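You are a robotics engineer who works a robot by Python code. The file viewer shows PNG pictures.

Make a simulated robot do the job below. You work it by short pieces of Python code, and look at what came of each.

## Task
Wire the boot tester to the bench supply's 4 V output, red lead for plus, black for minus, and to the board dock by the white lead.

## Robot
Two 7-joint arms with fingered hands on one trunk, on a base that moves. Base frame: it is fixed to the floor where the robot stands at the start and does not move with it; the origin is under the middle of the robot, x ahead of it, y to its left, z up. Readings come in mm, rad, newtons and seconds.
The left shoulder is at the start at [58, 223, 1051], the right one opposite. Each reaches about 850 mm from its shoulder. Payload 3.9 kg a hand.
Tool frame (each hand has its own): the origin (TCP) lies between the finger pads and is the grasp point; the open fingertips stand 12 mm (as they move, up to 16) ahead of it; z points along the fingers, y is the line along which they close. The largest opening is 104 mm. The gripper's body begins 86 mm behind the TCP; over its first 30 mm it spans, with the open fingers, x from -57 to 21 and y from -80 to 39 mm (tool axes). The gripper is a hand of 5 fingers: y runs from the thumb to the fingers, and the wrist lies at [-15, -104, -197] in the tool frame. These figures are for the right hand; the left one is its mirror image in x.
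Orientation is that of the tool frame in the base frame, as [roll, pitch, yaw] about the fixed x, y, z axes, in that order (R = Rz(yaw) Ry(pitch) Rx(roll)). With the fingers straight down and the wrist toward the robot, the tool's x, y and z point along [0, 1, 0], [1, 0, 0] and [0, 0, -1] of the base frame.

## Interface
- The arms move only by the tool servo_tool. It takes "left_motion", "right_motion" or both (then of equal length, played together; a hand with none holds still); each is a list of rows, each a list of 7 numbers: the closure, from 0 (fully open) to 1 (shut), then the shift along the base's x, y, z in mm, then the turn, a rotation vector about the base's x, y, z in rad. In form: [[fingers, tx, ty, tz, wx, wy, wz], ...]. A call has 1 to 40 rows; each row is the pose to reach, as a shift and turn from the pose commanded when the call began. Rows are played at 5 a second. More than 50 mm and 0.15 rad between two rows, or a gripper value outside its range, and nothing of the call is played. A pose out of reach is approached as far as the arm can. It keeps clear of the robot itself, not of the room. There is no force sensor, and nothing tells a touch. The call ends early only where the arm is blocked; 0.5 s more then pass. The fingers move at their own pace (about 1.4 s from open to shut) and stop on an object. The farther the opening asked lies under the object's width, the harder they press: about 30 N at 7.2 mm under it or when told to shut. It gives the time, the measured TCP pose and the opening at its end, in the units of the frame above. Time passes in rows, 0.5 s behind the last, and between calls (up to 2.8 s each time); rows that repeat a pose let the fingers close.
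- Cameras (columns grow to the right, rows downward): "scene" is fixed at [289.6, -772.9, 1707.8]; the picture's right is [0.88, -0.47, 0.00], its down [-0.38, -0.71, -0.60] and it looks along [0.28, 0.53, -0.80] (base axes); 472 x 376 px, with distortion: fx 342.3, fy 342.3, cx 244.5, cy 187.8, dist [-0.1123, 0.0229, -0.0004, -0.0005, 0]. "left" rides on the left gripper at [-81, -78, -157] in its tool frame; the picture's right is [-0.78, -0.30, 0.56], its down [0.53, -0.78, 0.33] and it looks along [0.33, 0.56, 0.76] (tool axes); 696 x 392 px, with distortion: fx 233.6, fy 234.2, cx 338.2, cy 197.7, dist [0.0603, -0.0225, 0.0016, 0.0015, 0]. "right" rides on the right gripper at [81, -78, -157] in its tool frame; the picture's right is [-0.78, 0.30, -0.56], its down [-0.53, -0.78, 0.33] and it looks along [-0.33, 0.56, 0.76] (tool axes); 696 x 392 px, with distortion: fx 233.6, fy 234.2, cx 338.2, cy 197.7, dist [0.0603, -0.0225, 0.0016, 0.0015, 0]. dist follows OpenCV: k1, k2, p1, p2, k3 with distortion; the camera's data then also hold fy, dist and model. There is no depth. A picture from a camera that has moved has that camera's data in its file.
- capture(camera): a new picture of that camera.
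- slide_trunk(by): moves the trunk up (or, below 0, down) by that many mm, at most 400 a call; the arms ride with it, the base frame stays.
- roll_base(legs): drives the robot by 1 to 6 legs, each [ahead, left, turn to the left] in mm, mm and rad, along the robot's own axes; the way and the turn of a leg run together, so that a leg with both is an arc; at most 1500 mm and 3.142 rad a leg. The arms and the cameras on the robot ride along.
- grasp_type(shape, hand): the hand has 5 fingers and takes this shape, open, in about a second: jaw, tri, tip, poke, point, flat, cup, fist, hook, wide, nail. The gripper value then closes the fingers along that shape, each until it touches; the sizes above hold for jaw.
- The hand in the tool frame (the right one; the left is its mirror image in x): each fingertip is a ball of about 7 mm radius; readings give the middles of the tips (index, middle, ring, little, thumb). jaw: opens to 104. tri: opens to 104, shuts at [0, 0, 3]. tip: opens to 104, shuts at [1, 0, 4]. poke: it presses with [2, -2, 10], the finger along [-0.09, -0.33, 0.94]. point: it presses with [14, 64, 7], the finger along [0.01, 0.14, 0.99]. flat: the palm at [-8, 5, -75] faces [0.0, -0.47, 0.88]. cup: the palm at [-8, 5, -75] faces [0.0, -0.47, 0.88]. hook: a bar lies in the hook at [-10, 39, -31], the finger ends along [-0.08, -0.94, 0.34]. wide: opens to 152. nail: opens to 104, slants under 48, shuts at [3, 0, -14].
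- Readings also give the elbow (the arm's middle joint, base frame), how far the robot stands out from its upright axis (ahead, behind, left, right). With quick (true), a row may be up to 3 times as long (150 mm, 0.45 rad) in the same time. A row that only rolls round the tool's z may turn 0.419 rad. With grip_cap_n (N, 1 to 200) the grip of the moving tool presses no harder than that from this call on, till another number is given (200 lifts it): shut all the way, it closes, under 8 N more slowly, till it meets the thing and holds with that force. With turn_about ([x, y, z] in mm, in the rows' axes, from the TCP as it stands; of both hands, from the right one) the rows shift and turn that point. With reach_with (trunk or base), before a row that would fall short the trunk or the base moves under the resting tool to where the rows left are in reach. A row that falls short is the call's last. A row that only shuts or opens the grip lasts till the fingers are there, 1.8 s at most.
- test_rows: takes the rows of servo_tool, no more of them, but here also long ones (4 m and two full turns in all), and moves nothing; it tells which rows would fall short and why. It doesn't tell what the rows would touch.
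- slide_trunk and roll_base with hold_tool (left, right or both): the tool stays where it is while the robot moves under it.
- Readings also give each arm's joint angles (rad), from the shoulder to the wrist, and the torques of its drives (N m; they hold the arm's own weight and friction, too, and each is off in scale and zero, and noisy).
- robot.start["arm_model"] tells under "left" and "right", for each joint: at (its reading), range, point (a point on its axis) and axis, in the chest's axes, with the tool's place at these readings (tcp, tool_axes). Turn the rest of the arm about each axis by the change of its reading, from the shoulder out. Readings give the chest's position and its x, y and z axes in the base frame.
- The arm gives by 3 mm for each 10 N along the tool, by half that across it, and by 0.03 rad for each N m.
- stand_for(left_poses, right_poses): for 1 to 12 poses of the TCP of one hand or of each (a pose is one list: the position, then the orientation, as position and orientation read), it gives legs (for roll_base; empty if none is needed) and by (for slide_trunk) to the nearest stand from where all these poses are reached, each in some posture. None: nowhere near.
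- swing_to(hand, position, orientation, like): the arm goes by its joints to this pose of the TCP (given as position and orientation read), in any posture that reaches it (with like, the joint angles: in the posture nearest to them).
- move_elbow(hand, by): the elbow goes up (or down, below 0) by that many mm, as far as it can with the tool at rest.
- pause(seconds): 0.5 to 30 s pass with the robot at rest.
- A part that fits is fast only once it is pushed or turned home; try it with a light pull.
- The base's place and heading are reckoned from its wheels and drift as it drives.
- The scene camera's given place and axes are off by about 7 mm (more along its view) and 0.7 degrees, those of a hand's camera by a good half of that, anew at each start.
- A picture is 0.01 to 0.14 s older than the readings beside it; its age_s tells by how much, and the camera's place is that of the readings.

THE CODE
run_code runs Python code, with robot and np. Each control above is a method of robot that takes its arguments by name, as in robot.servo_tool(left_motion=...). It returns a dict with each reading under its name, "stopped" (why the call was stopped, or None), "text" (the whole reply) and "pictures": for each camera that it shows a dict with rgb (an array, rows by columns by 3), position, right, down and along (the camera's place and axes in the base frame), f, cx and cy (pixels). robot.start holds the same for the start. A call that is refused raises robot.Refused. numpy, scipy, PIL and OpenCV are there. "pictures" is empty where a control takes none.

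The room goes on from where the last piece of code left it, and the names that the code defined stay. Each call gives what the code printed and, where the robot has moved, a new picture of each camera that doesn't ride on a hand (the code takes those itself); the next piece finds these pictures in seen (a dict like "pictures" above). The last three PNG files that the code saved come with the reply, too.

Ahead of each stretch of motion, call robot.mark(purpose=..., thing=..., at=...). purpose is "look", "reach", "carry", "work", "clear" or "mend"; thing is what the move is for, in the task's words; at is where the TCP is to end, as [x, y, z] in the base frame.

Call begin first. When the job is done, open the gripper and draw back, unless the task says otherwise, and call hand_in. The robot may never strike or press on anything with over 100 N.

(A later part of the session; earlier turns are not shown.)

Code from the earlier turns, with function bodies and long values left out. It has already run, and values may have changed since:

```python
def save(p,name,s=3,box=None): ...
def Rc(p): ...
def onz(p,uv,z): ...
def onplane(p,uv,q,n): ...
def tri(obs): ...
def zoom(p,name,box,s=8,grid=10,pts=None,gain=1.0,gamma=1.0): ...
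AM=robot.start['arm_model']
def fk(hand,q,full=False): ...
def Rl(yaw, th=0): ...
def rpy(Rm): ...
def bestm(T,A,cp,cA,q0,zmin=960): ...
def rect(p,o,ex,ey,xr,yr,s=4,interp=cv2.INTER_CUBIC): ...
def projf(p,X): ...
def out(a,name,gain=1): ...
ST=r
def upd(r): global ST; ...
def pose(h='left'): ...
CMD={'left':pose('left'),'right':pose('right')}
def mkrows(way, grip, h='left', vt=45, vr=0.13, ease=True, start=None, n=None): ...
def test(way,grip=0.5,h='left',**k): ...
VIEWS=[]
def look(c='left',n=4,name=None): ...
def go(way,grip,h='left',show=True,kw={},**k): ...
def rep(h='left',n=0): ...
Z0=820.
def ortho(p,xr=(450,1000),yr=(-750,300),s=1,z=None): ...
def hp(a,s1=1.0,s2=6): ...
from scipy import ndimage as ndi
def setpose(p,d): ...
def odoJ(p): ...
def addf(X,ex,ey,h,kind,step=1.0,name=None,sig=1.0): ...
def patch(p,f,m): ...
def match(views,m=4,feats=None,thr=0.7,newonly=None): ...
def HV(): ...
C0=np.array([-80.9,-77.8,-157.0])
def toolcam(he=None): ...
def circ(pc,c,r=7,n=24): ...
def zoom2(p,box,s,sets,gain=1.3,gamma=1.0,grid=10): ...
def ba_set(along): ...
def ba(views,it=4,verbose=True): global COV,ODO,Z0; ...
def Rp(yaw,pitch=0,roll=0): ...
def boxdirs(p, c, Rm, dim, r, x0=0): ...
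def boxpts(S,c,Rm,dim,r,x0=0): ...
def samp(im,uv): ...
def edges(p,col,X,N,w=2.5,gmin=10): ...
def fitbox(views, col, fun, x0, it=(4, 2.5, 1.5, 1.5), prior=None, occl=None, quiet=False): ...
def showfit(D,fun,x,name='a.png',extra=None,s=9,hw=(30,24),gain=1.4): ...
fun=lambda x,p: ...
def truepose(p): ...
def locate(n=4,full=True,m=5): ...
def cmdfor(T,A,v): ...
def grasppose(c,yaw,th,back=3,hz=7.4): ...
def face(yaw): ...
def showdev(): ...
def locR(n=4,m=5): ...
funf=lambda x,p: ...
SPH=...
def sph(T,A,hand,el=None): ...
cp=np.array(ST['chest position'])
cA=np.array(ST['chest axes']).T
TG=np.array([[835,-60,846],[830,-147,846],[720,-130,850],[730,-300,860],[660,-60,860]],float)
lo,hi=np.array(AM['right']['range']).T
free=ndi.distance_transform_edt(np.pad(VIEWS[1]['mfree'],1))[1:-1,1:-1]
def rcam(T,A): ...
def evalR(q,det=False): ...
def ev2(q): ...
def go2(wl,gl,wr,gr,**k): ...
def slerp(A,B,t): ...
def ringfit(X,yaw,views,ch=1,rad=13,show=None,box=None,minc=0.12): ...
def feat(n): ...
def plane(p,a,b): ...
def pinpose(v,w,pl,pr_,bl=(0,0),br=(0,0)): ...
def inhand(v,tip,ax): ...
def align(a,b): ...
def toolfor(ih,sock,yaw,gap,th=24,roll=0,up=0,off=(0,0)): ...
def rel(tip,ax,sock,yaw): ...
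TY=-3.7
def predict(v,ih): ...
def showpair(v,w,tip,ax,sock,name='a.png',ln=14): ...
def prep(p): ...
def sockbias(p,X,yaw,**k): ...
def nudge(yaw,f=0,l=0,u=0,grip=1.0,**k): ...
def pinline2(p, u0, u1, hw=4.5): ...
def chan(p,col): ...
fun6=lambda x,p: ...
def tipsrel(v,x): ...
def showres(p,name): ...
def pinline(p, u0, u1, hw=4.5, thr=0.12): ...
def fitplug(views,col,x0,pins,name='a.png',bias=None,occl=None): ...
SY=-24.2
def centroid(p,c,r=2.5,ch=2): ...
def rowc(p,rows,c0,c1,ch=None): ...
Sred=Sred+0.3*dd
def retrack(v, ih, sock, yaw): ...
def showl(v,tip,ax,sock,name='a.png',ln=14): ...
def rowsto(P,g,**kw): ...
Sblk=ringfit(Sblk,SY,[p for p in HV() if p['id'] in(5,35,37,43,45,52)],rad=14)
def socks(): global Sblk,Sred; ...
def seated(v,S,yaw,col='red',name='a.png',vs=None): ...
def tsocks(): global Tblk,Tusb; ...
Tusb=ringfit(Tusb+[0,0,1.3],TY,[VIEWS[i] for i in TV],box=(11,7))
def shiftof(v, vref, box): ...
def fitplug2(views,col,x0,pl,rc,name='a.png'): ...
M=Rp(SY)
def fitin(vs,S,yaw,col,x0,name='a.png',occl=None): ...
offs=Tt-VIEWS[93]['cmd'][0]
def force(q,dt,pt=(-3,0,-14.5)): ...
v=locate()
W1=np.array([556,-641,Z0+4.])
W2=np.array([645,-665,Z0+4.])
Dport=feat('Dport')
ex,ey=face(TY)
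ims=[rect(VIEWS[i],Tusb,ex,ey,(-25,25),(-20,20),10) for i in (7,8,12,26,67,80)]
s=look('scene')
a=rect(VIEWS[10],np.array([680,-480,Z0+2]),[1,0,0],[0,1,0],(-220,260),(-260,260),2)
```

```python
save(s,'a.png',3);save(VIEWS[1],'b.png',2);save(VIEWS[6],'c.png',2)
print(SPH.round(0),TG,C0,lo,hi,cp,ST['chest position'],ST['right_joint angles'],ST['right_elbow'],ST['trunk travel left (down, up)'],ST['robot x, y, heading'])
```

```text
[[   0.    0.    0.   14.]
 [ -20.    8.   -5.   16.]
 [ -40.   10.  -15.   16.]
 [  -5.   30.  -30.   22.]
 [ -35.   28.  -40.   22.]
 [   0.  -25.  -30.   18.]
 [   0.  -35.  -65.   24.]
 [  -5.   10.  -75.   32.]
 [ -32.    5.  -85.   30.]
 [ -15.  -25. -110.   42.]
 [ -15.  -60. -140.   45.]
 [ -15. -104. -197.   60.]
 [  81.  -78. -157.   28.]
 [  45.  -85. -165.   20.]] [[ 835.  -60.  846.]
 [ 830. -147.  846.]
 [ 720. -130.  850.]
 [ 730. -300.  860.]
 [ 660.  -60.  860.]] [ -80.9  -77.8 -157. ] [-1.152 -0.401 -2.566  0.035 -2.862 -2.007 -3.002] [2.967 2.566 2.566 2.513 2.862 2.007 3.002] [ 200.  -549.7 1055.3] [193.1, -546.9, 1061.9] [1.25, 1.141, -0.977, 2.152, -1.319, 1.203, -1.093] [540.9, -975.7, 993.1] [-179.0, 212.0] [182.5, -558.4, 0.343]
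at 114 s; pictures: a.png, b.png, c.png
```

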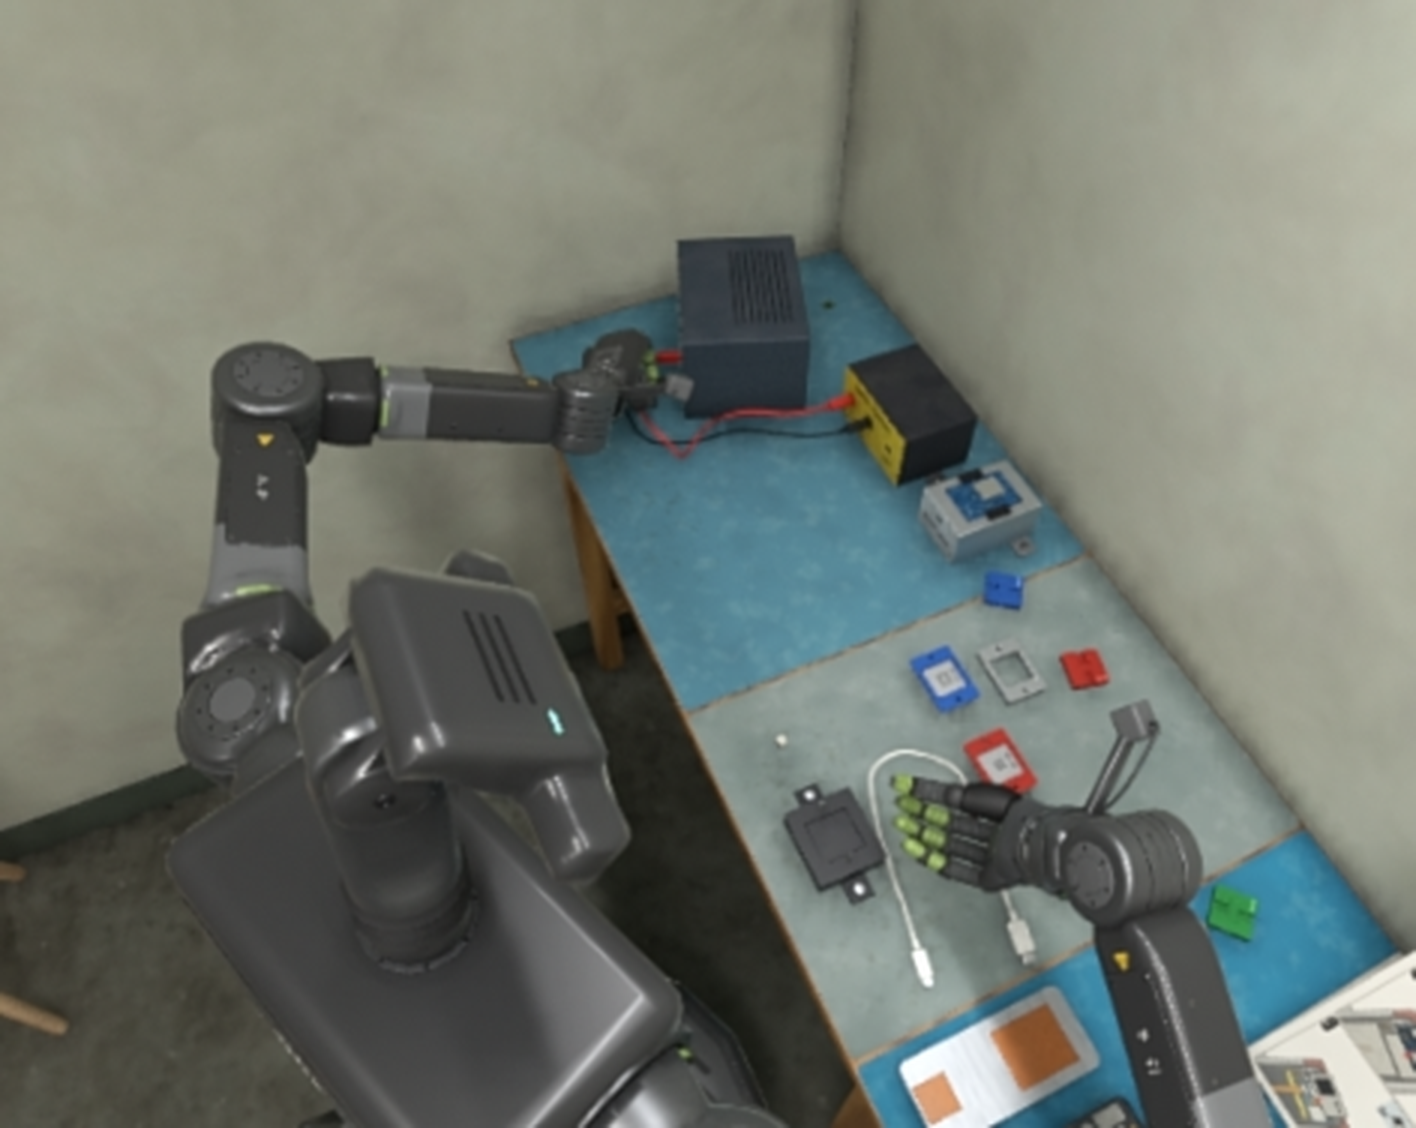

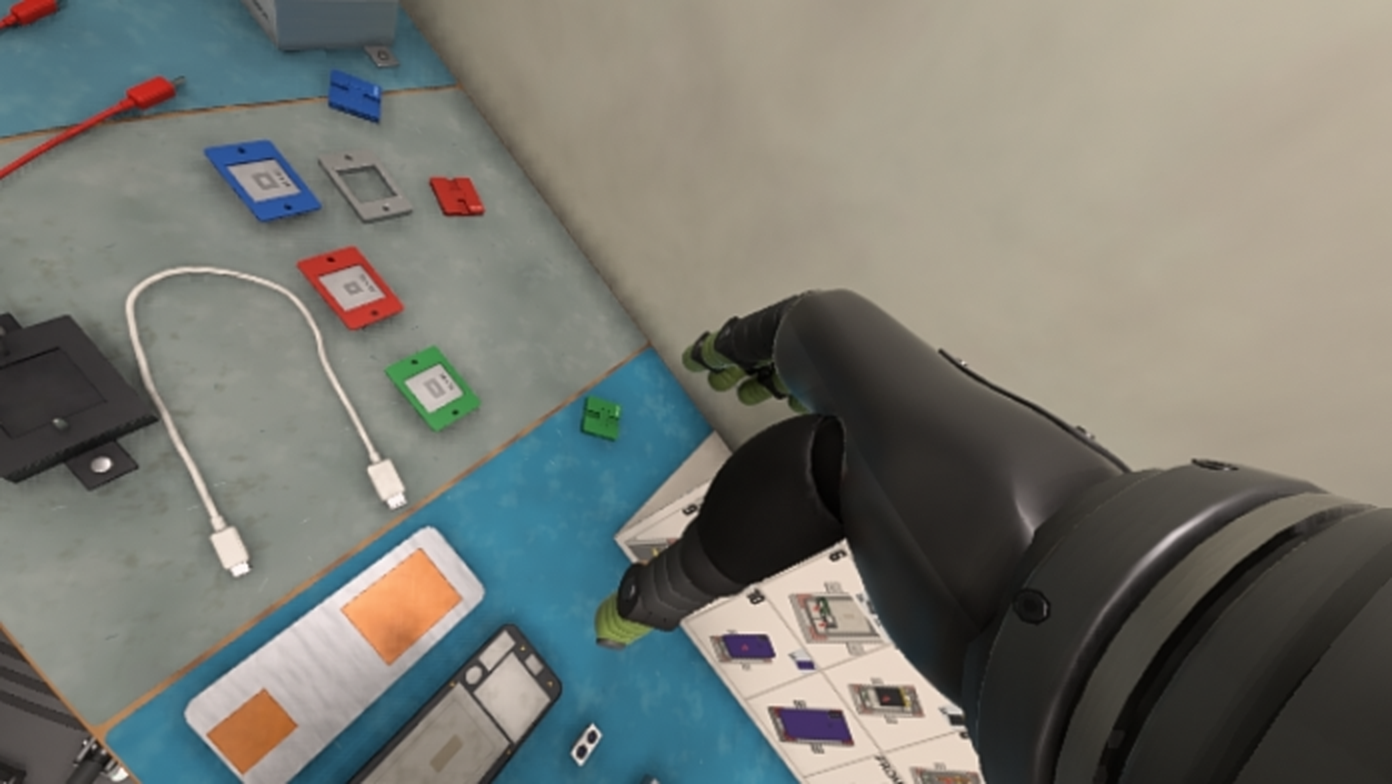

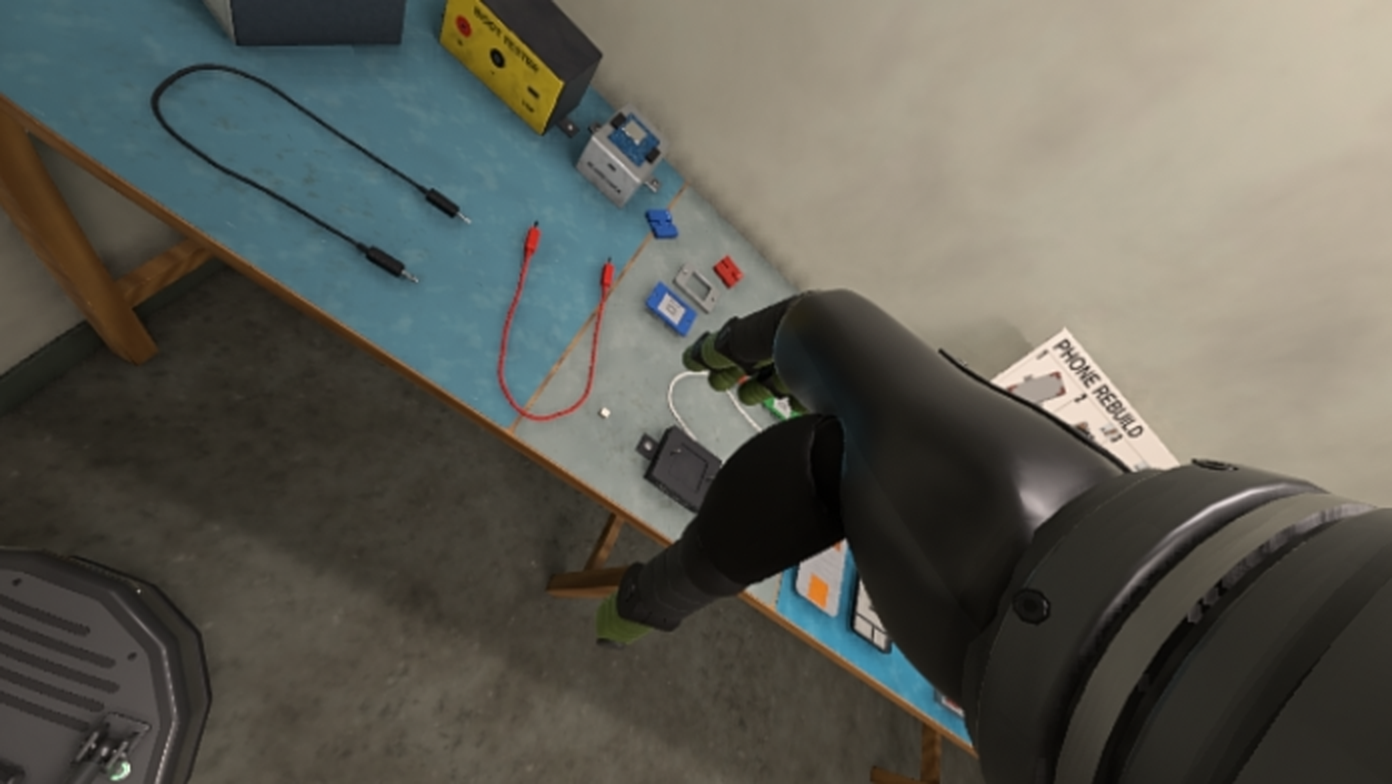

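```python
print(onz(VIEWS[1],(308,268.5),Z0),onz(VIEWS[1],(357,217),Z0),onz(s,(1253/3,1050/3),Z0))
yP=onz(VIEWS[1],(308,268.5),Z0)[1]
print(onplane(VIEWS[6],(532.5,164),[0,yP-5,0],[0.06,1,0]))
cp=np.array([200.,-549.7,1055.3]);print(cA,ST['chest axes'])
qL=np.array(ST['left_joint angles']);LP={}
def lpose(nm,T,A,q0):
    q,e,m,el=bestm(T,A,cp,cA,q0);print(nm,np.round(T),'err',round(e,2),'margin',round(m,2),q.round(2),el.round());LP[nm]=(T,A,el,q);return q
q=qL
for nm,(T,A) in dict(W1=grasppose((556,-641),-102,17,back=3,hz=8),W2=grasppose((645,-665),-102,17,back=4,hz=8),W2b=grasppose((662,-615),-108,17,back=4,hz=8),W1b=grasppose((640,-470),-116,17,back=4,hz=8),
   D=(np.array([800,-257,830.]),Rl(-4,17)),U=(np.array([802,-144,830.]),Rl(-4,17))).items():
    lpose(nm,T,A,np.array([1.3,0.7,-1.5,1.5,0.3,-0.9,1.2]))
print(free.shape)
```

```text
[ 756.607 -842.062  799.697] [ 941.944 -854.263  799.697] [ 755.741 -837.956  799.697]
[ 960.878 -904.715 1048.14 ]
[[ 0.928 -0.337  0.161]
 [ 0.332  0.942  0.056]
 [-0.17   0.002  0.985]] [[0.9294, 0.3329, -0.1594], [-0.3377, 0.9413, -0.0027], [0.1491, 0.0563, 0.9872]]
W1 [ 556. -640.  793.] err 0.0 margin 0.38 [ 1.47 -0.02 -1.61  1.95  0.69 -1.3   1.58] [ 466. -245.  962.]
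W2 [ 645. -663.  793.] err 0.01 margin 0.27 [ 1.5  -0.13 -1.57  1.57  0.81 -1.12  1.36] [ 475. -280.  973.]
W2b [ 663. -613.  793.] err 0.0 margin 0.41 [ 1.53  0.01 -1.57  1.59  0.95 -0.99  1.15] [ 467. -233.  981.]
W1b [ 641. -468.  793.] err 0.0 margin 0.73 [ 1.44  0.42 -1.42  1.79  1.17 -0.96  0.67] [ 396. -116.  960.]
D [ 800. -257.  830.] err 0.0 margin 0.48 [ 1.85  0.08 -1.91  1.06  1.14 -1.49  2.3 ] [ 465. -208. 1079.]
U [ 802. -144.  830.] err 0.0 margin 0.58 [ 1.76  0.28 -1.75  1.01  0.98 -1.43  2.08] [ 437. -150. 1053.]
(392, 696)
at 114 s; pictures: none, as the robot has not moved
```

```python
def lsph(names,lift=(0,)):
    o=[]
    for n in names:
        T,A,el,q=LP[n]
        for h in lift: o.append(sph(T+[0,0,h],A,'left',el))
    return np.vstack(o)
TG2=np.array([[826,-258.4,841.6],[812,-257.5,841.6],[833,-145.8,841.8],[815,-145,841.8]])
def evalR2(q,LS,det=False):
    t,a,P=fk('right',q,True);T=cA@t+cp;A=cA@a;el=cA@P[3]+cp;S_=sph(T,A,'right',el);p=rcam(T,A)
    cl=(np.linalg.norm(S_[:,None,:3]-LS[None,:,:3],axis=2)-S_[:,None,3]-LS[None,:,3]).min()
    low=(S_[:,2]-S_[:,3]).min();wall=(S_[:,0]+S_[:,3]).max()
    dpl=((S_[:,2]-800)-(S_[:,0]-755)*1.6)/1.887;dp=(np.hypot(np.maximum(dpl,0),np.maximum(S_[:,1]+838,0))-S_[:,3]).min()
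    c=(TG2-p['position'])@Rc(p)
    pen=np.maximum(0,np.hypot(c[:,0],c[:,1])/np.maximum(c[:,2],1)-1.5).clip(0,50).sum()
    if pen>0 and not det: return 100+pen
    uv=projf(p,TG2);uvc=np.clip(uv,0,[695,391]);fr=ndi.map_coordinates(free,[uvc[:,1],uvc[:,0]],order=1)-np.abs(uv-uvc).sum(1)
    lr=Rl(-4,17)@(np.array([-28,0,-3])-C0);lr/=np.linalg.norm(lr)
    res=1/np.linalg.norm(projf(p,TG2+lr)-uv,axis=1)
    m=np.minimum(q-lo,hi-q).min();d=p['position']-TG2[0];az=np.degrees(np.arctan2(-d[0],-d[1]))-4;elv=np.degrees(np.arctan2(p['position'][2]-842,-146-p['position'][1]))
    pen=(np.maximum(0,20-fr).sum()/10+max(0,40-cl)/10+max(0,860-low)/10+max(0,wall-895)/10+max(0,45-dp)/10+max(0,0.25-m)*10+max(0,az-14)/5+max(0,3-az)/3+max(0,13-elv)/3)
    if det: print('T',T.round(),'rpy',np.round(rpy(A),2),'cam',p['position'].round(),'el',el.round(),'cl',cl.round(),'low',low.round(),'poster',dp.round(),'az',az.round(),'res',res.round(2),'uv',uv.round().tolist(),'q',q.round(2),'pen',round(pen,2));return T,A
    return res.mean()+pen
qR=np.array(ST['right_joint angles']);lo,hi=np.array(AM['right']['range']).T
from scipy.optimize import minimize
LSa=lsph(['W1','W2b','D','U'],(0,100));LSb=lsph(['W1','D','U'],(0,100));LSc=lsph(['D','U'],(0,60))
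evalR2(qR,LSc,True)
rng=np.random.default_rng(0);best={}
for nm,LS_ in (('all',LSa),('W1',LSb),('ins',LSc)):
    R=[]
    for k in range(6):
        q0=np.clip(qR+rng.normal(0,0.35*(k>0),7),lo+.2,hi-.2)
        o=minimize(lambda q:evalR2(q,LS_)+0.03*np.sum((q-qR)**2),q0,method='Nelder-Mead',options=dict(maxfev=900,initial_simplex=np.vstack([q0,q0+0.25*np.eye(7)])));R.append((o.fun,o.x))
    R.sort(key=lambda r:r[0]);print(nm,[round(r[0],2) for r in R]);best[nm]=R
    for r in R[:2]: evalR2(r[1],LS_,True)
```

```text
T [ 597. -532.  907.] rpy [-1.89 -0.33  0.68] cam [ 703. -607. 1050.] el [ 538. -972.  988.] cl 165.0 low 860.0 poster 199.0 az 15.0 res [1.23 1.29 1.31 1.34] uv [[92.0, 10.0], [98.0, 25.0], [43.0, 31.0], [51.0, 47.0]] q [ 1.25  1.14 -0.98  2.15 -1.32  1.2  -1.09] pen 1.24
all [np.float64(1.43), np.float64(1.5), np.float64(1.82), np.float64(2.04), np.float64(2.12), np.float64(2.35)]
T [ 649. -688.  892.] rpy [-2.15 -0.18  0.08] cam [ 709. -772. 1055.] el [  437. -1048.  1052.] cl 47.0 low 861.0 poster 147.0 az 9.0 res [1.34 1.36 1.48 1.47] uv [[40.0, 327.0], [49.0, 333.0], [19.0, 358.0], [29.0, 365.0]] q [ 1.45  1.58 -1.16  2.26 -1.43  1.28 -0.65] pen 0.0
T [ 719. -677.  895.] rpy [-2.2  -0.4   0.44] cam [ 766. -745. 1069.] el [  475. -1029.  1041.] cl 40.0 low 860.0 poster 95.0 az 3.0 res [1.48 1.5  1.49 1.49] uv [[59.0, 256.0], [64.0, 265.0], [19.0, 273.0], [24.0, 284.0]] q [ 1.49  1.44 -1.22  2.   -1.45  1.19 -1.19] pen 0.0
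W1 [np.float64(1.35), np.float64(1.44), np.float64(1.53), np.float64(1.57), np.float64(1.64), np.float64(5.01)]
T [ 716. -580.  889.] rpy [-2.25 -0.19  0.19] cam [ 779. -643. 1061.] el [ 567. -943. 1000.] cl 52.0 low 862.0 poster 185.0 az 3.0 res [1.32 1.34 1.33 1.33] uv [[66.0, 320.0], [76.0, 328.0], [20.0, 360.0], [32.0, 369.0]] q [ 1.41  1.03 -1.02  1.98 -1.66  1.57 -0.55] pen 0.0
T [ 688. -555.  892.] rpy [-2.23 -0.37  0.54] cam [ 743. -612. 1069.] el [ 556. -961. 1040.] cl 40.0 low 860.0 poster 203.0 az 9.0 res [1.48 1.52 1.34 1.36] uv [[78.0, 187.0], [83.0, 198.0], [19.0, 210.0], [25.0, 222.0]] q [ 1.66  1.12 -1.38  2.07 -1.59  1.24 -0.87] pen 0.0
ins [np.float64(1.21), np.float64(1.23), np.float64(1.26), np.float64(1.41), np.float64(1.55), np.float64(1.67)]
T [ 598. -461.  909.] rpy [-1.69 -0.06  0.41] cam [ 726. -565. 1009.] el [ 572. -921.  961.] cl 111.0 low 861.0 poster 176.0 az 14.0 res [1.1  1.17 1.25 1.3 ] uv [[47.0, 42.0], [63.0, 58.0], [19.0, 85.0], [35.0, 100.0]] q [ 1.25  0.94 -1.01  2.06 -1.32  1.15 -0.68] pen 0.0
T [ 601. -454.  907.] rpy [-1.7   0.11  0.23] cam [ 723. -575.  995.] el [ 573. -913.  947.] cl 105.0 low 860.0 poster 176.0 az 14.0 res [1.1  1.16 1.27 1.33] uv [[28.0, 115.0], [47.0, 126.0], [19.0, 160.0], [38.0, 170.0]] q [ 1.2   0.9  -0.95  2.09 -1.39  1.17 -0.37] pen 0.0
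at 114 s; pictures: none, as the robot has not moved
```

```python
for nm,c,y in (('W2c',(652,-645),-104),('W2d',(668,-590),-110)):
    lpose(nm,*grasppose(c,y,17,back=4,hz=8),LP['W2b'][3])
LSa=lsph(['W1','W2b','W2c','W2d','D','U'],(0,60,120));LSa2=LSa.copy();LSa2[:,3]+=15
R=[]
for k in range(10):
    q0=np.clip(best['all'][k%2][1]+rng.normal(0,0.2*(k>1),7),lo+.2,hi-.2)
    o=minimize(lambda q:evalR2(q,LSa2)+0.03*np.sum((q-qR)**2),q0,method='Nelder-Mead',options=dict(maxfev=1200,initial_simplex=np.vstack([q0,q0+0.2*np.eye(7)])));R.append((o.fun,o.x))
R.sort(key=lambda r:r[0]);print([round(r[0],2) for r in R])
for r in R[:4]: evalR2(r[1],LSa,True)
```

```text
W2c [ 652. -643.  793.] err 0.0 margin 0.33 [ 1.51 -0.08 -1.57  1.58  0.85 -1.07  1.29] [ 473. -260.  976.]
W2d [ 669. -588.  793.] err 0.0 margin 0.47 [ 1.54  0.07 -1.57  1.59  1.01 -0.94  1.05] [ 461. -213.  985.]
[np.float64(1.47), np.float64(1.49), np.float64(1.49), np.float64(1.5), np.float64(1.5), np.float64(1.53), np.float64(1.59), np.float64(1.6), np.float64(1.65), np.float64(1.76)]
T [ 654. -723.  892.] rpy [-2.13 -0.15  0.08] cam [ 718. -811. 1052.] el [  408. -1058.  1069.] cl 55.0 low 860.0 poster 127.0 az 7.0 res [1.38 1.4  1.54 1.53] uv [[40.0, 336.0], [49.0, 341.0], [22.0, 363.0], [31.0, 369.0]] q [ 1.23  1.68 -0.98  2.19 -1.32  1.24 -0.83] pen 0.0
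T [ 727. -717.  893.] rpy [-2.24 -0.4   0.28] cam [ 761. -785. 1070.] el [  450. -1042.  1049.] cl 55.0 low 860.0 poster 74.0 az 3.0 res [1.43 1.43 1.52 1.52] uv [[54.0, 328.0], [59.0, 336.0], [19.0, 351.0], [25.0, 360.0]] q [ 1.54  1.53 -1.28  2.04 -1.52  1.19 -1.06] pen 0.0
T [ 666. -726.  892.] rpy [-2.19 -0.3   0.12] cam [ 708. -804. 1063.] el [  401. -1056.  1100.] cl 55.0 low 860.0 poster 115.0 az 8.0 res [1.4  1.41 1.54 1.53] uv [[46.0, 336.0], [53.0, 343.0], [22.0, 364.0], [30.0, 372.0]] q [ 0.82  1.77 -0.64  2.24 -1.41  1.06 -0.85] pen 0.0
T [ 751. -706.  893.] rpy [-2.32 -0.51  0.36] cam [ 764. -767. 1076.] el [  462. -1036.  1040.] cl 55.0 low 860.0 poster 67.0 az 3.0 res [1.45 1.45 1.53 1.53] uv [[59.0, 331.0], [63.0, 341.0], [20.0, 353.0], [24.0, 363.0]] q [ 1.32  1.48 -1.06  2.04 -1.66  1.14 -1.08] pen 0.0
at 114 s; pictures: none, as the robot has not moved
```

```python
Tt,At=truepose(v);E=Tt-offs-1.5*M[:,0];E[2]=CMD['left'][0][2]
P1=E+M@[-6,-8,22];P2=E+M@[-22,-30,70]
robot.mark(purpose='clear',thing='black lead',at=[float(t) for t in P2])
T0=CMD['left'][0]
rowsto([T0+(E-T0)*.6,E,E,E+(P1-E)*.5,P1+(P2-P1)*.25,P1+(P2-P1)*.75,P2],[1,1,.78,.76,.74,.73,.73])
v=locate();socks()
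seated(v,Sblk,SY,'black','a.png');seated(v,Sred,SY,'red','c.png');save(v,'b.png',2)
```

```text
7 rows t 116.7 pos [611.4  70.6 898.9] err [-0.6 -0.7  1.9] rot err deg [-0.03  0.25  0.  ] open 26.8 
  q [1.962, 1.21, -1.963, 1.815, 0.487, -1.08, 1.862] elbow [176.4, -0.5, 1083.7] 
  tips [[-1.7, 20.6, -13.0], [7.7, -3.3, -46.8], [25.0, -7.2, -54.8], [35.8, -8.0, -62.7], [-3.3, -21.6, -14.5]] 
  tau [12.78, -5.0, 6.35, 0.52, -0.96, 0.42, -0.18]
Z0 799.68 +- 0.4 HE [ 1.9  -0.79 11.62] [-0.43  0.22 -0.27] sd [0.21 0.26 0.38] | R [ 1.34  5.06 -4.59] [-0.22  0.05 -0.25] ODO [-5.489 -7.858  0.01 ]
  109 left (34, 0.08) [-0.05  0.16  0.16] [-0.05 -0.07 -0.04] sd [0.25 0.33 0.35]
true-cmd [ 0.36 -1.43  1.83] [-0.    0.23  0.06] true [612.35  69.83 898.86]
n [22] med 0.05 sd [0.13 0.16 0.07 2.09]
gap,left,up,roll [ -0.78   0.01   0.   -47.46]
n [23] med 0.15 sd [0.12 0.2  0.08 3.22]
gap,left,up,roll [ -0.75  -0.53  -0.01 -23.32]
at 117 s; pictures: scene, a.png, c.png, b.png
```

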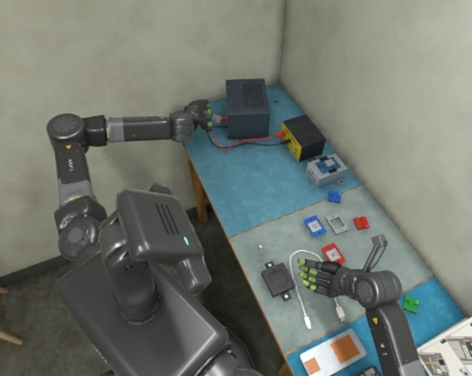

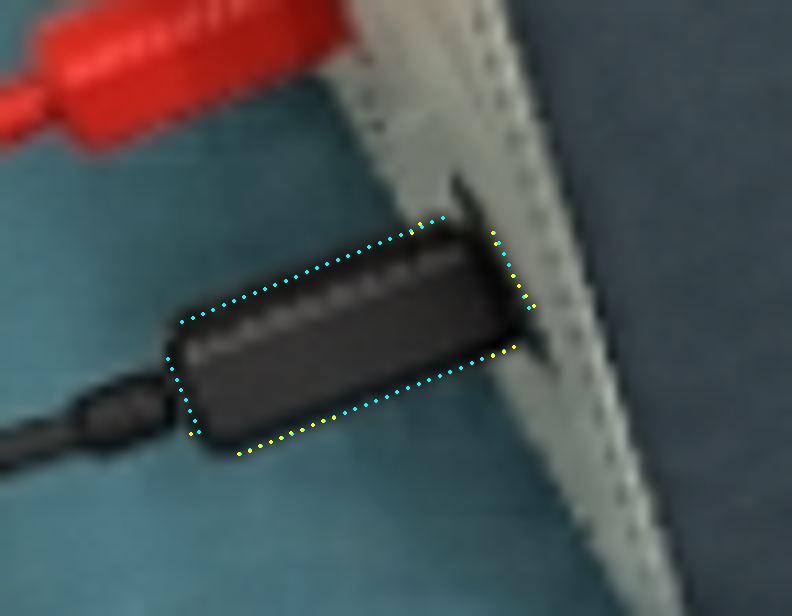

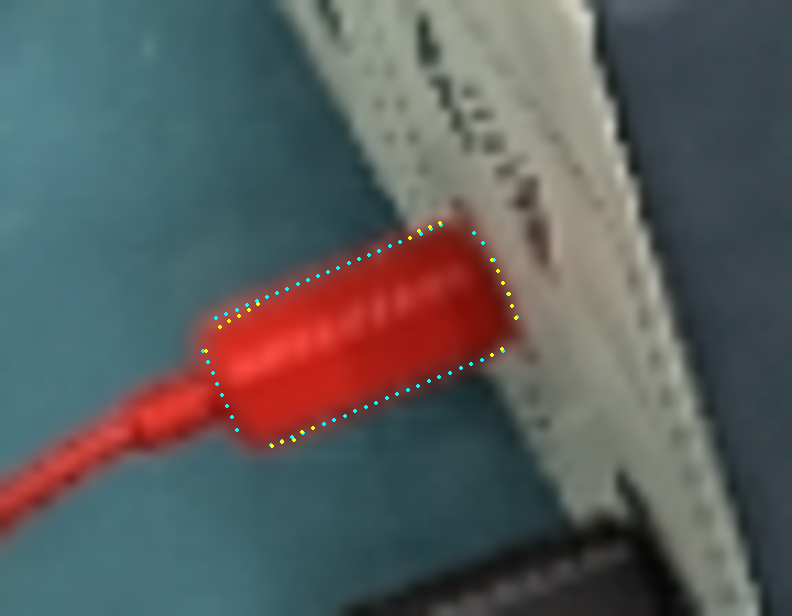

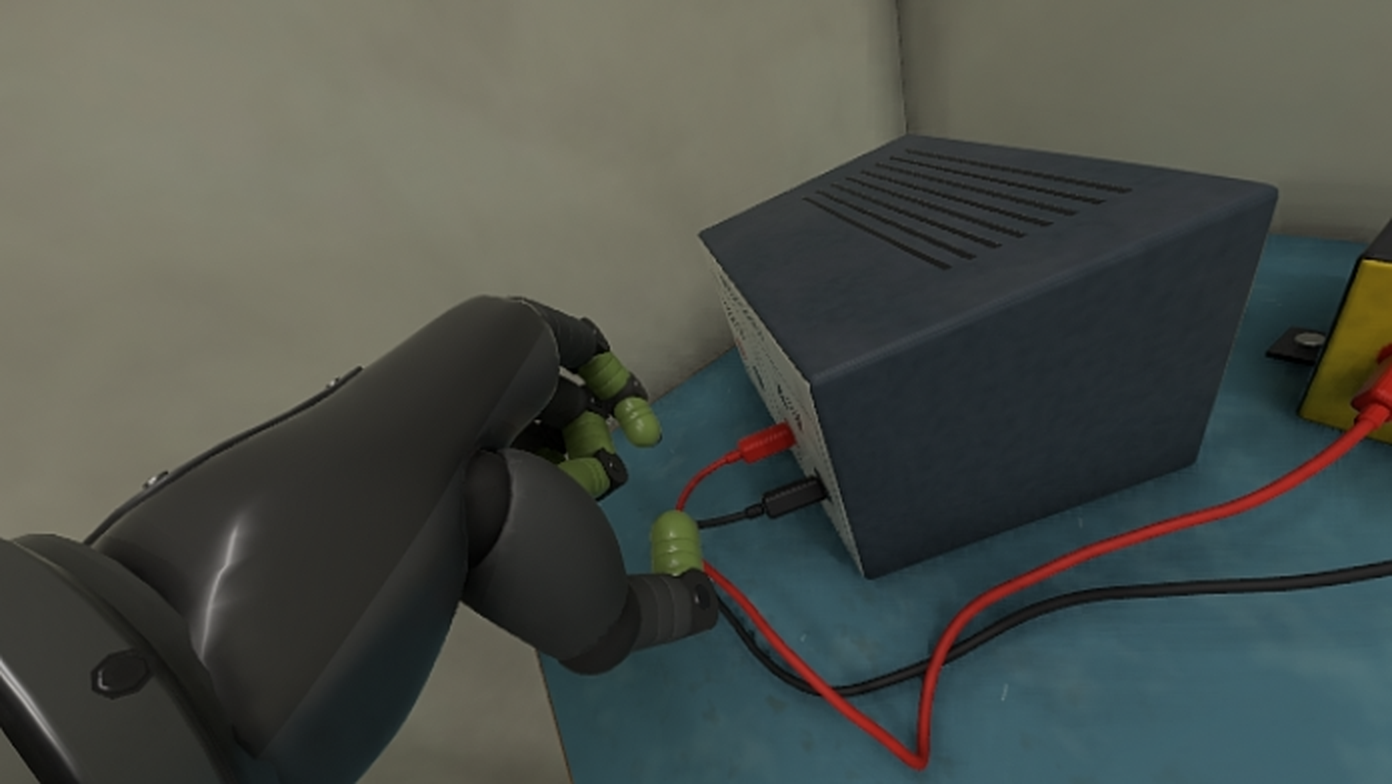

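```python
w=locR()
print(tri([(v,(460,382)),(w,(107,172))]),tri([(v,(460,382)),(s,(227,152))]))
DW1=np.array([24,12,6.5]);DW2=np.array([30,16,8.])
f=lambda x,p:(np.array([x[0],x[1],Z0+x[5]/2]),Rp(x[2]),x[3:6],1.5)
x1,D=fitbox([VIEWS[1],VIEWS[10]],'white',f,[556,-641,-102,24,12,6.5],prior=lambda x:np.array([(x[5]-6.5)/1]));print(x1.round(2));showfit(D,f,x1,'a.png',gain=1.0,s=12)
x2,D=fitbox([VIEWS[10],VIEWS[102],w],'white',f,[646,-664,-102,30,16,8],prior=lambda x:np.array([(x[5]-8)/4]));print(x2.round(2));showfit(D,f,x2,'b.png',gain=1.0,s=8,hw=(36,26))
```

```text
Z0 799.69 +- 0.4 HE [ 1.9  -0.8  11.62] [-0.43  0.22 -0.27] sd [0.21 0.26 0.38] | R [ 1.31  5.01 -4.56] [-0.21  0.05 -0.25] ODO [-5.516 -7.89   0.01 ]
  110 right (114, 0.07) [ 0.69  0.56 -0.66] [ 0.01  0.02 -0.09] sd [0.33 0.34 0.43]
(array([625. , -13.6, 810.6]), [[2.5, -6.3], [1.9, 1.8]]) (array([622. , -16.8, 817.3]), [[3.4, -1.8], [-0.7, 0.1]])
n [42, 40] med 0.19 sd [0.07 0.11 0.42 0.23 0.11 0.25]
[ 555.28 -645.39 -105.61   30.8    11.91    6.49]
n [35, 70, 73] med 0.13 sd [0.07 0.12 0.27 0.26 0.11 0.58]
[ 645.56 -665.65 -105.06   28.5    15.65    9.44]
at 117 s; pictures: a.png, b.png
```

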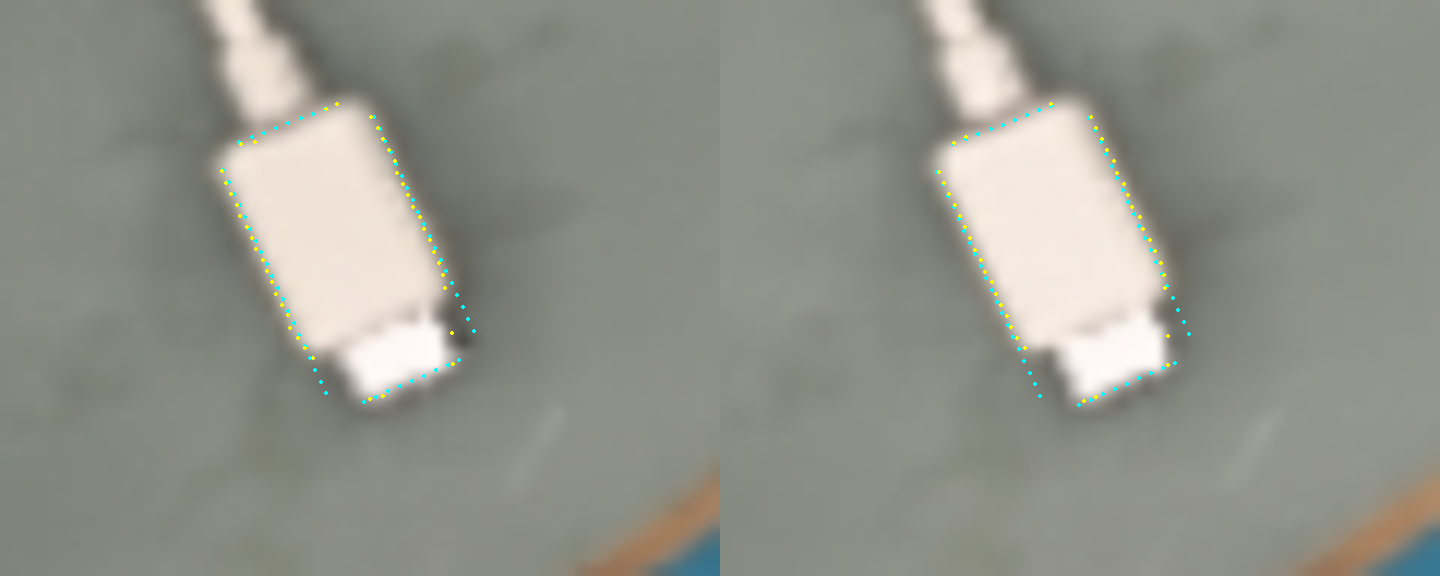

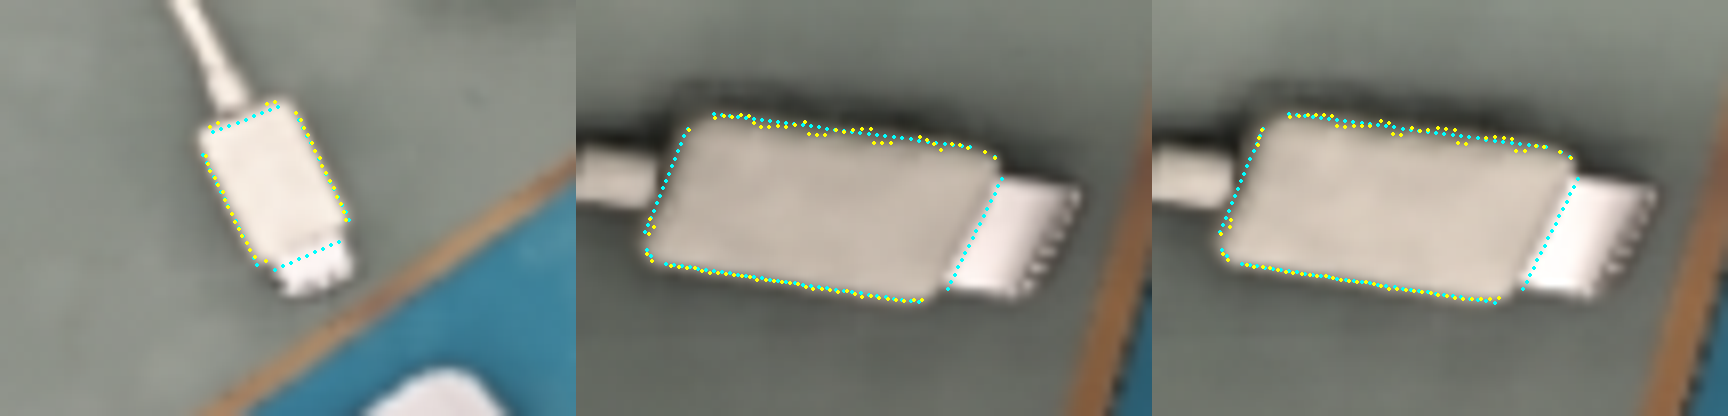

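```python
free0=free.copy();free=free0-14
R=[]
for k in range(6):
    q0=np.clip(np.array([[1.23,1.68,-0.98,2.19,-1.32,1.24,-0.83],[1.54,1.53,-1.28,2.04,-1.52,1.19,-1.06]][k%2])+rng.normal(0,0.1*(k>1),7),lo+.2,hi-.2)
    o=minimize(lambda q:evalR2(q,LSa2)+0.03*np.sum((q-qR)**2),q0,method='Nelder-Mead',options=dict(maxfev=1200,initial_simplex=np.vstack([q0,q0+0.2*np.eye(7)])));R.append((o.fun,o.x))
R.sort(key=lambda r:r[0]);print([round(r[0],2) for r in R])
for r in R[:3]: evalR2(r[1],LSa,True)
free=free0
TO2,AO2=evalR2(R[0][1],LSa,True);TO2=TO2+[0,0,6]
X1=np.array([556.2,-642.0,-105.0])
Tg,Ag=grasppose(X1,X1[2],17,back=3,hz=7.5)
wl=[(np.array([605,-120,925.]),slerp(CMD['left'][1],Rl(-50,17),.85)),(np.array([585,-430,925.]),Rl(-85,17)),(Tg+[4,25,85],Rl(-103,17)),(Tg+[0,0,50],Ag)]
a=mkrows(wl,.73,'left');b=mkrows([(TO2,AO2)],.88,'right',n=int(len(a)*.55));b=b+[b[-1]]*(len(a)-len(b))
print(len(a));print(robot.test_rows(left_motion=a,right_motion=b)['text'])
```

```text
[np.float64(1.51), np.float64(1.51), np.float64(1.51), np.float64(1.53), np.float64(1.53), np.float64(1.64)]
T [ 619. -720.  895.] rpy [-2.05 -0.02 -0.01] cam [ 696. -825. 1038.] el [  386. -1063.  1082.] cl 55.0 low 860.0 poster 148.0 az 9.0 res [1.41 1.43 1.55 1.56] uv [[43.0, 328.0], [53.0, 332.0], [33.0, 354.0], [44.0, 358.0]] q [ 1.22  1.76 -1.01  2.25 -1.17  1.2  -0.77] pen 0.0
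T [ 621. -718.  895.] rpy [-2.03  0.   -0.  ] cam [ 702. -824. 1035.] el [  391. -1061.  1089.] cl 55.0 low 860.0 poster 142.0 az 8.0 res [1.41 1.43 1.56 1.57] uv [[42.0, 327.0], [53.0, 331.0], [33.0, 352.0], [44.0, 356.0]] q [ 1.07  1.76 -0.88  2.23 -1.13  1.19 -0.79] pen 0.0
T [ 651. -724.  895.] rpy [-2.05 -0.02  0.05] cam [ 734. -824. 1038.] el [  414. -1056.  1066.] cl 55.0 low 860.0 poster 117.0 az 5.0 res [1.43 1.45 1.56 1.57] uv [[47.0, 328.0], [57.0, 332.0], [33.0, 353.0], [44.0, 357.0]] q [ 1.21  1.66 -0.98  2.11 -1.18  1.29 -0.86] pen 0.0
T [ 619. -720.  895.] rpy [-2.05 -0.02 -0.01] cam [ 696. -825. 1038.] el [  386. -1063.  1082.] cl 55.0 low 860.0 poster 148.0 az 9.0 res [1.41 1.43 1.55 1.56] uv [[43.0, 328.0], [53.0, 332.0], [33.0, 354.0], [44.0, 358.0]] q [ 1.22  1.76 -1.01  2.25 -1.17  1.2  -0.77] pen 0.0
20
every row is in reach
left fingertips at the last pose, as now bent (base frame): [[577.0, -645.0, 858.0], [557.0, -620.0, 887.0], [559.0, -601.0, 890.0], [562.0, -589.0, 894.0], [535.0, -635.0, 860.0]]
right fingertips at the last pose, as now bent (base frame): [[624.0, -723.0, 889.0], [607.0, -723.0, 889.0], [591.0, -726.0, 890.0], [575.0, -738.0, 894.0], [617.0, -711.0, 914.0]]
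at 117 s; pictures: scene
```

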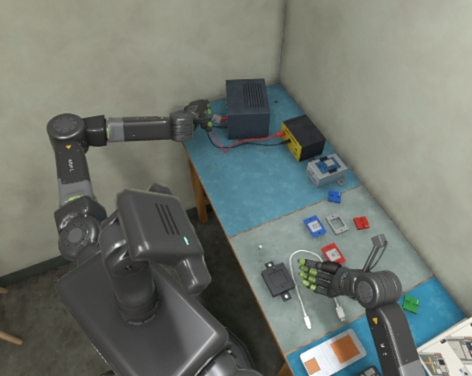

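```python
robot.mark(purpose='reach',thing='white lead',at=[float(t) for t in Tg])
r=upd(robot.servo_tool(left_motion=a,right_motion=b));print(r['stopped'])
CMD['left']=(np.array(wl[-1][0],float),wl[-1][1]);CMD['right']=(TO2,AO2);rep('left',len(a));rep('right',len(b))
v=locate();w=locR();save(v,'a.png',2);save(w,'b.png',2)
```

```text
None
20 rows t 121.9 pos [ 557.  -640.2  844.1] err [0.6 0.9 1.1] rot err deg [0.03 0.19 0.23] open 26.8 
  q [1.883, -0.035, -1.766, 1.967, 0.946, -1.023, 1.758] elbow [470.8, -246.4, 1100.8] 
  tips [[-1.7, 20.6, -13.0], [7.7, -3.3, -46.8], [25.0, -7.2, -54.8], [35.8, -8.0, -62.7], [-3.3, -21.6, -14.5]] 
  tau [14.03, -0.52, 5.61, 1.17, -0.72, 0.72, -0.16]
20 rows t 121.9 pos [ 616.1 -720.1  902.4] err [-3.   0.1  1. ] rot err deg [-0.12  0.16  0.21] open 12.4 
  q [1.164, 1.761, -0.955, 2.262, -1.173, 1.201, -0.756] elbow [385.7, -1062.1, 1091.7] 
  tips [[6.7, 13.7, 4.0], [-11.1, 14.5, 4.3], [-27.6, 13.0, 0.5], [-42.7, 17.0, -11.8], [0.1, -14.2, 2.8]] 
  tau [4.44, 6.28, 5.41, -0.28, 0.34, -0.39, 0.11]
Z0 799.69 +- 0.4 HE [ 1.95 -0.81 11.65] [-0.44  0.21 -0.28] sd [0.2  0.26 0.37] | R [ 1.24  4.9  -4.52] [-0.22  0.05 -0.25] ODO [-5.464 -7.956  0.01 ]
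  111 left (43, 0.07) [-0.49 -0.32  0.01] [-0.   -0.05  0.17] sd [0.38 0.43 0.45]
true-cmd [ 0.19 -0.73  3.33] [-0.07  0.14  0.19] true [ 556.64 -641.81  846.3 ]
Z0 799.72 +- 0.4 HE [ 1.93 -0.81 11.65] [-0.43  0.21 -0.28] sd [0.2  0.26 0.37] | R [ 1.17  4.9  -4.48] [-0.22  0.05 -0.25] ODO [-5.467 -7.945  0.01 ]
  112 right (108, 0.1) [ 0.43  0.14 -0.46] [0.04 0.01 0.03] sd [0.39 0.35 0.46]
at 122 s; pictures: scene, a.png, b.png
```

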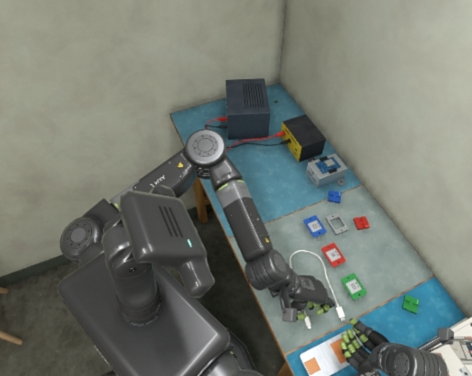

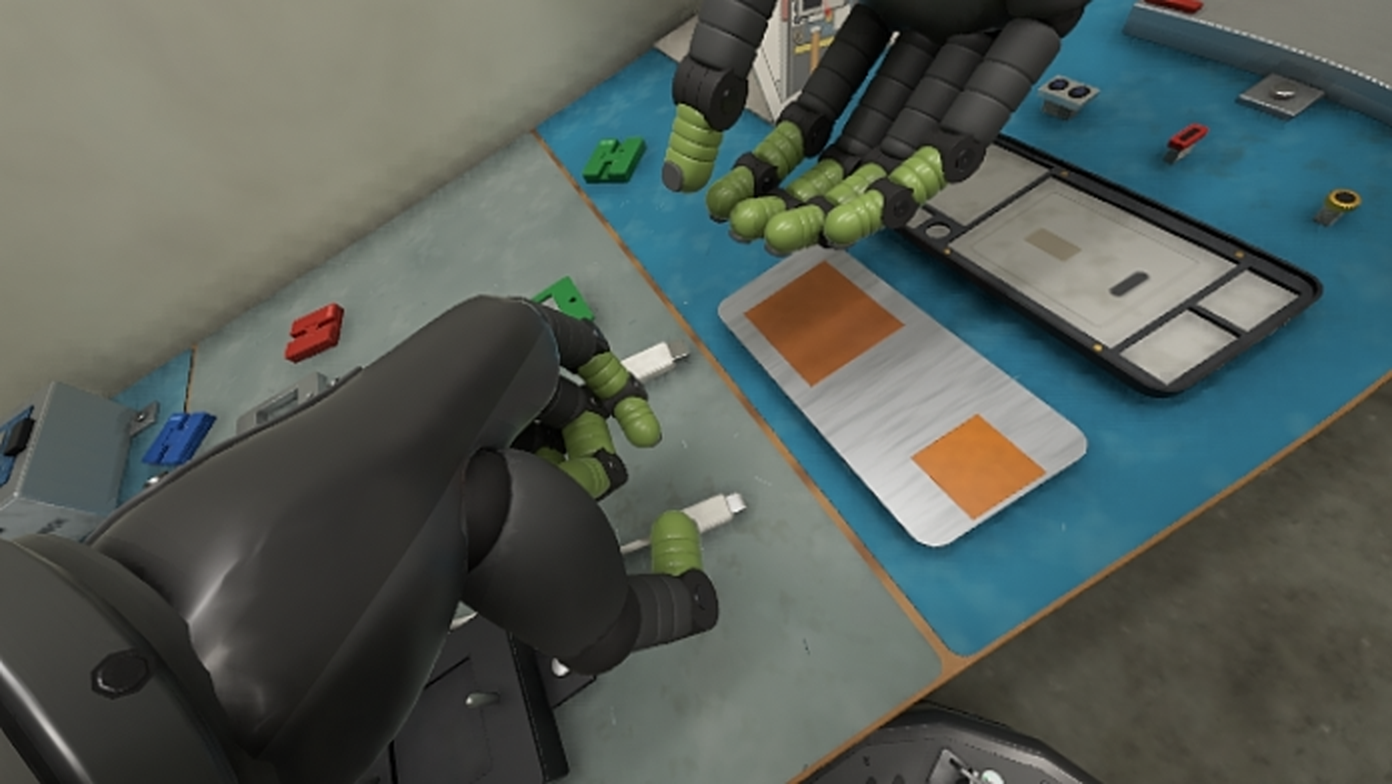

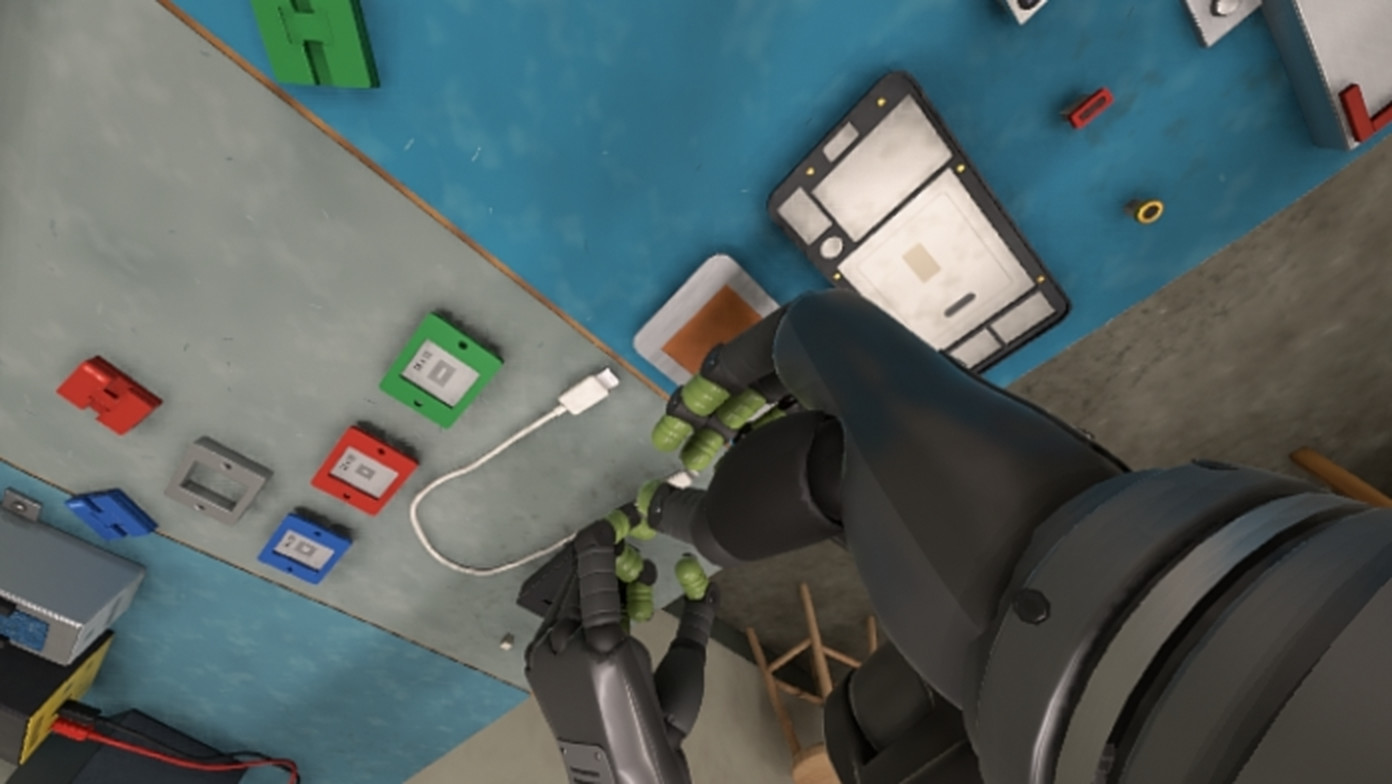

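```python
zoom(v,'a.png',(320,232,384,280),16,gain=1.1)
zoom(v,'b.png',(300,160,356,202),18,gain=1.1)
zoom(w,'c.png',(268,174,320,216),18,gain=1.0)
```

```text
at 122 s; pictures: a.png, b.png, c.png
```

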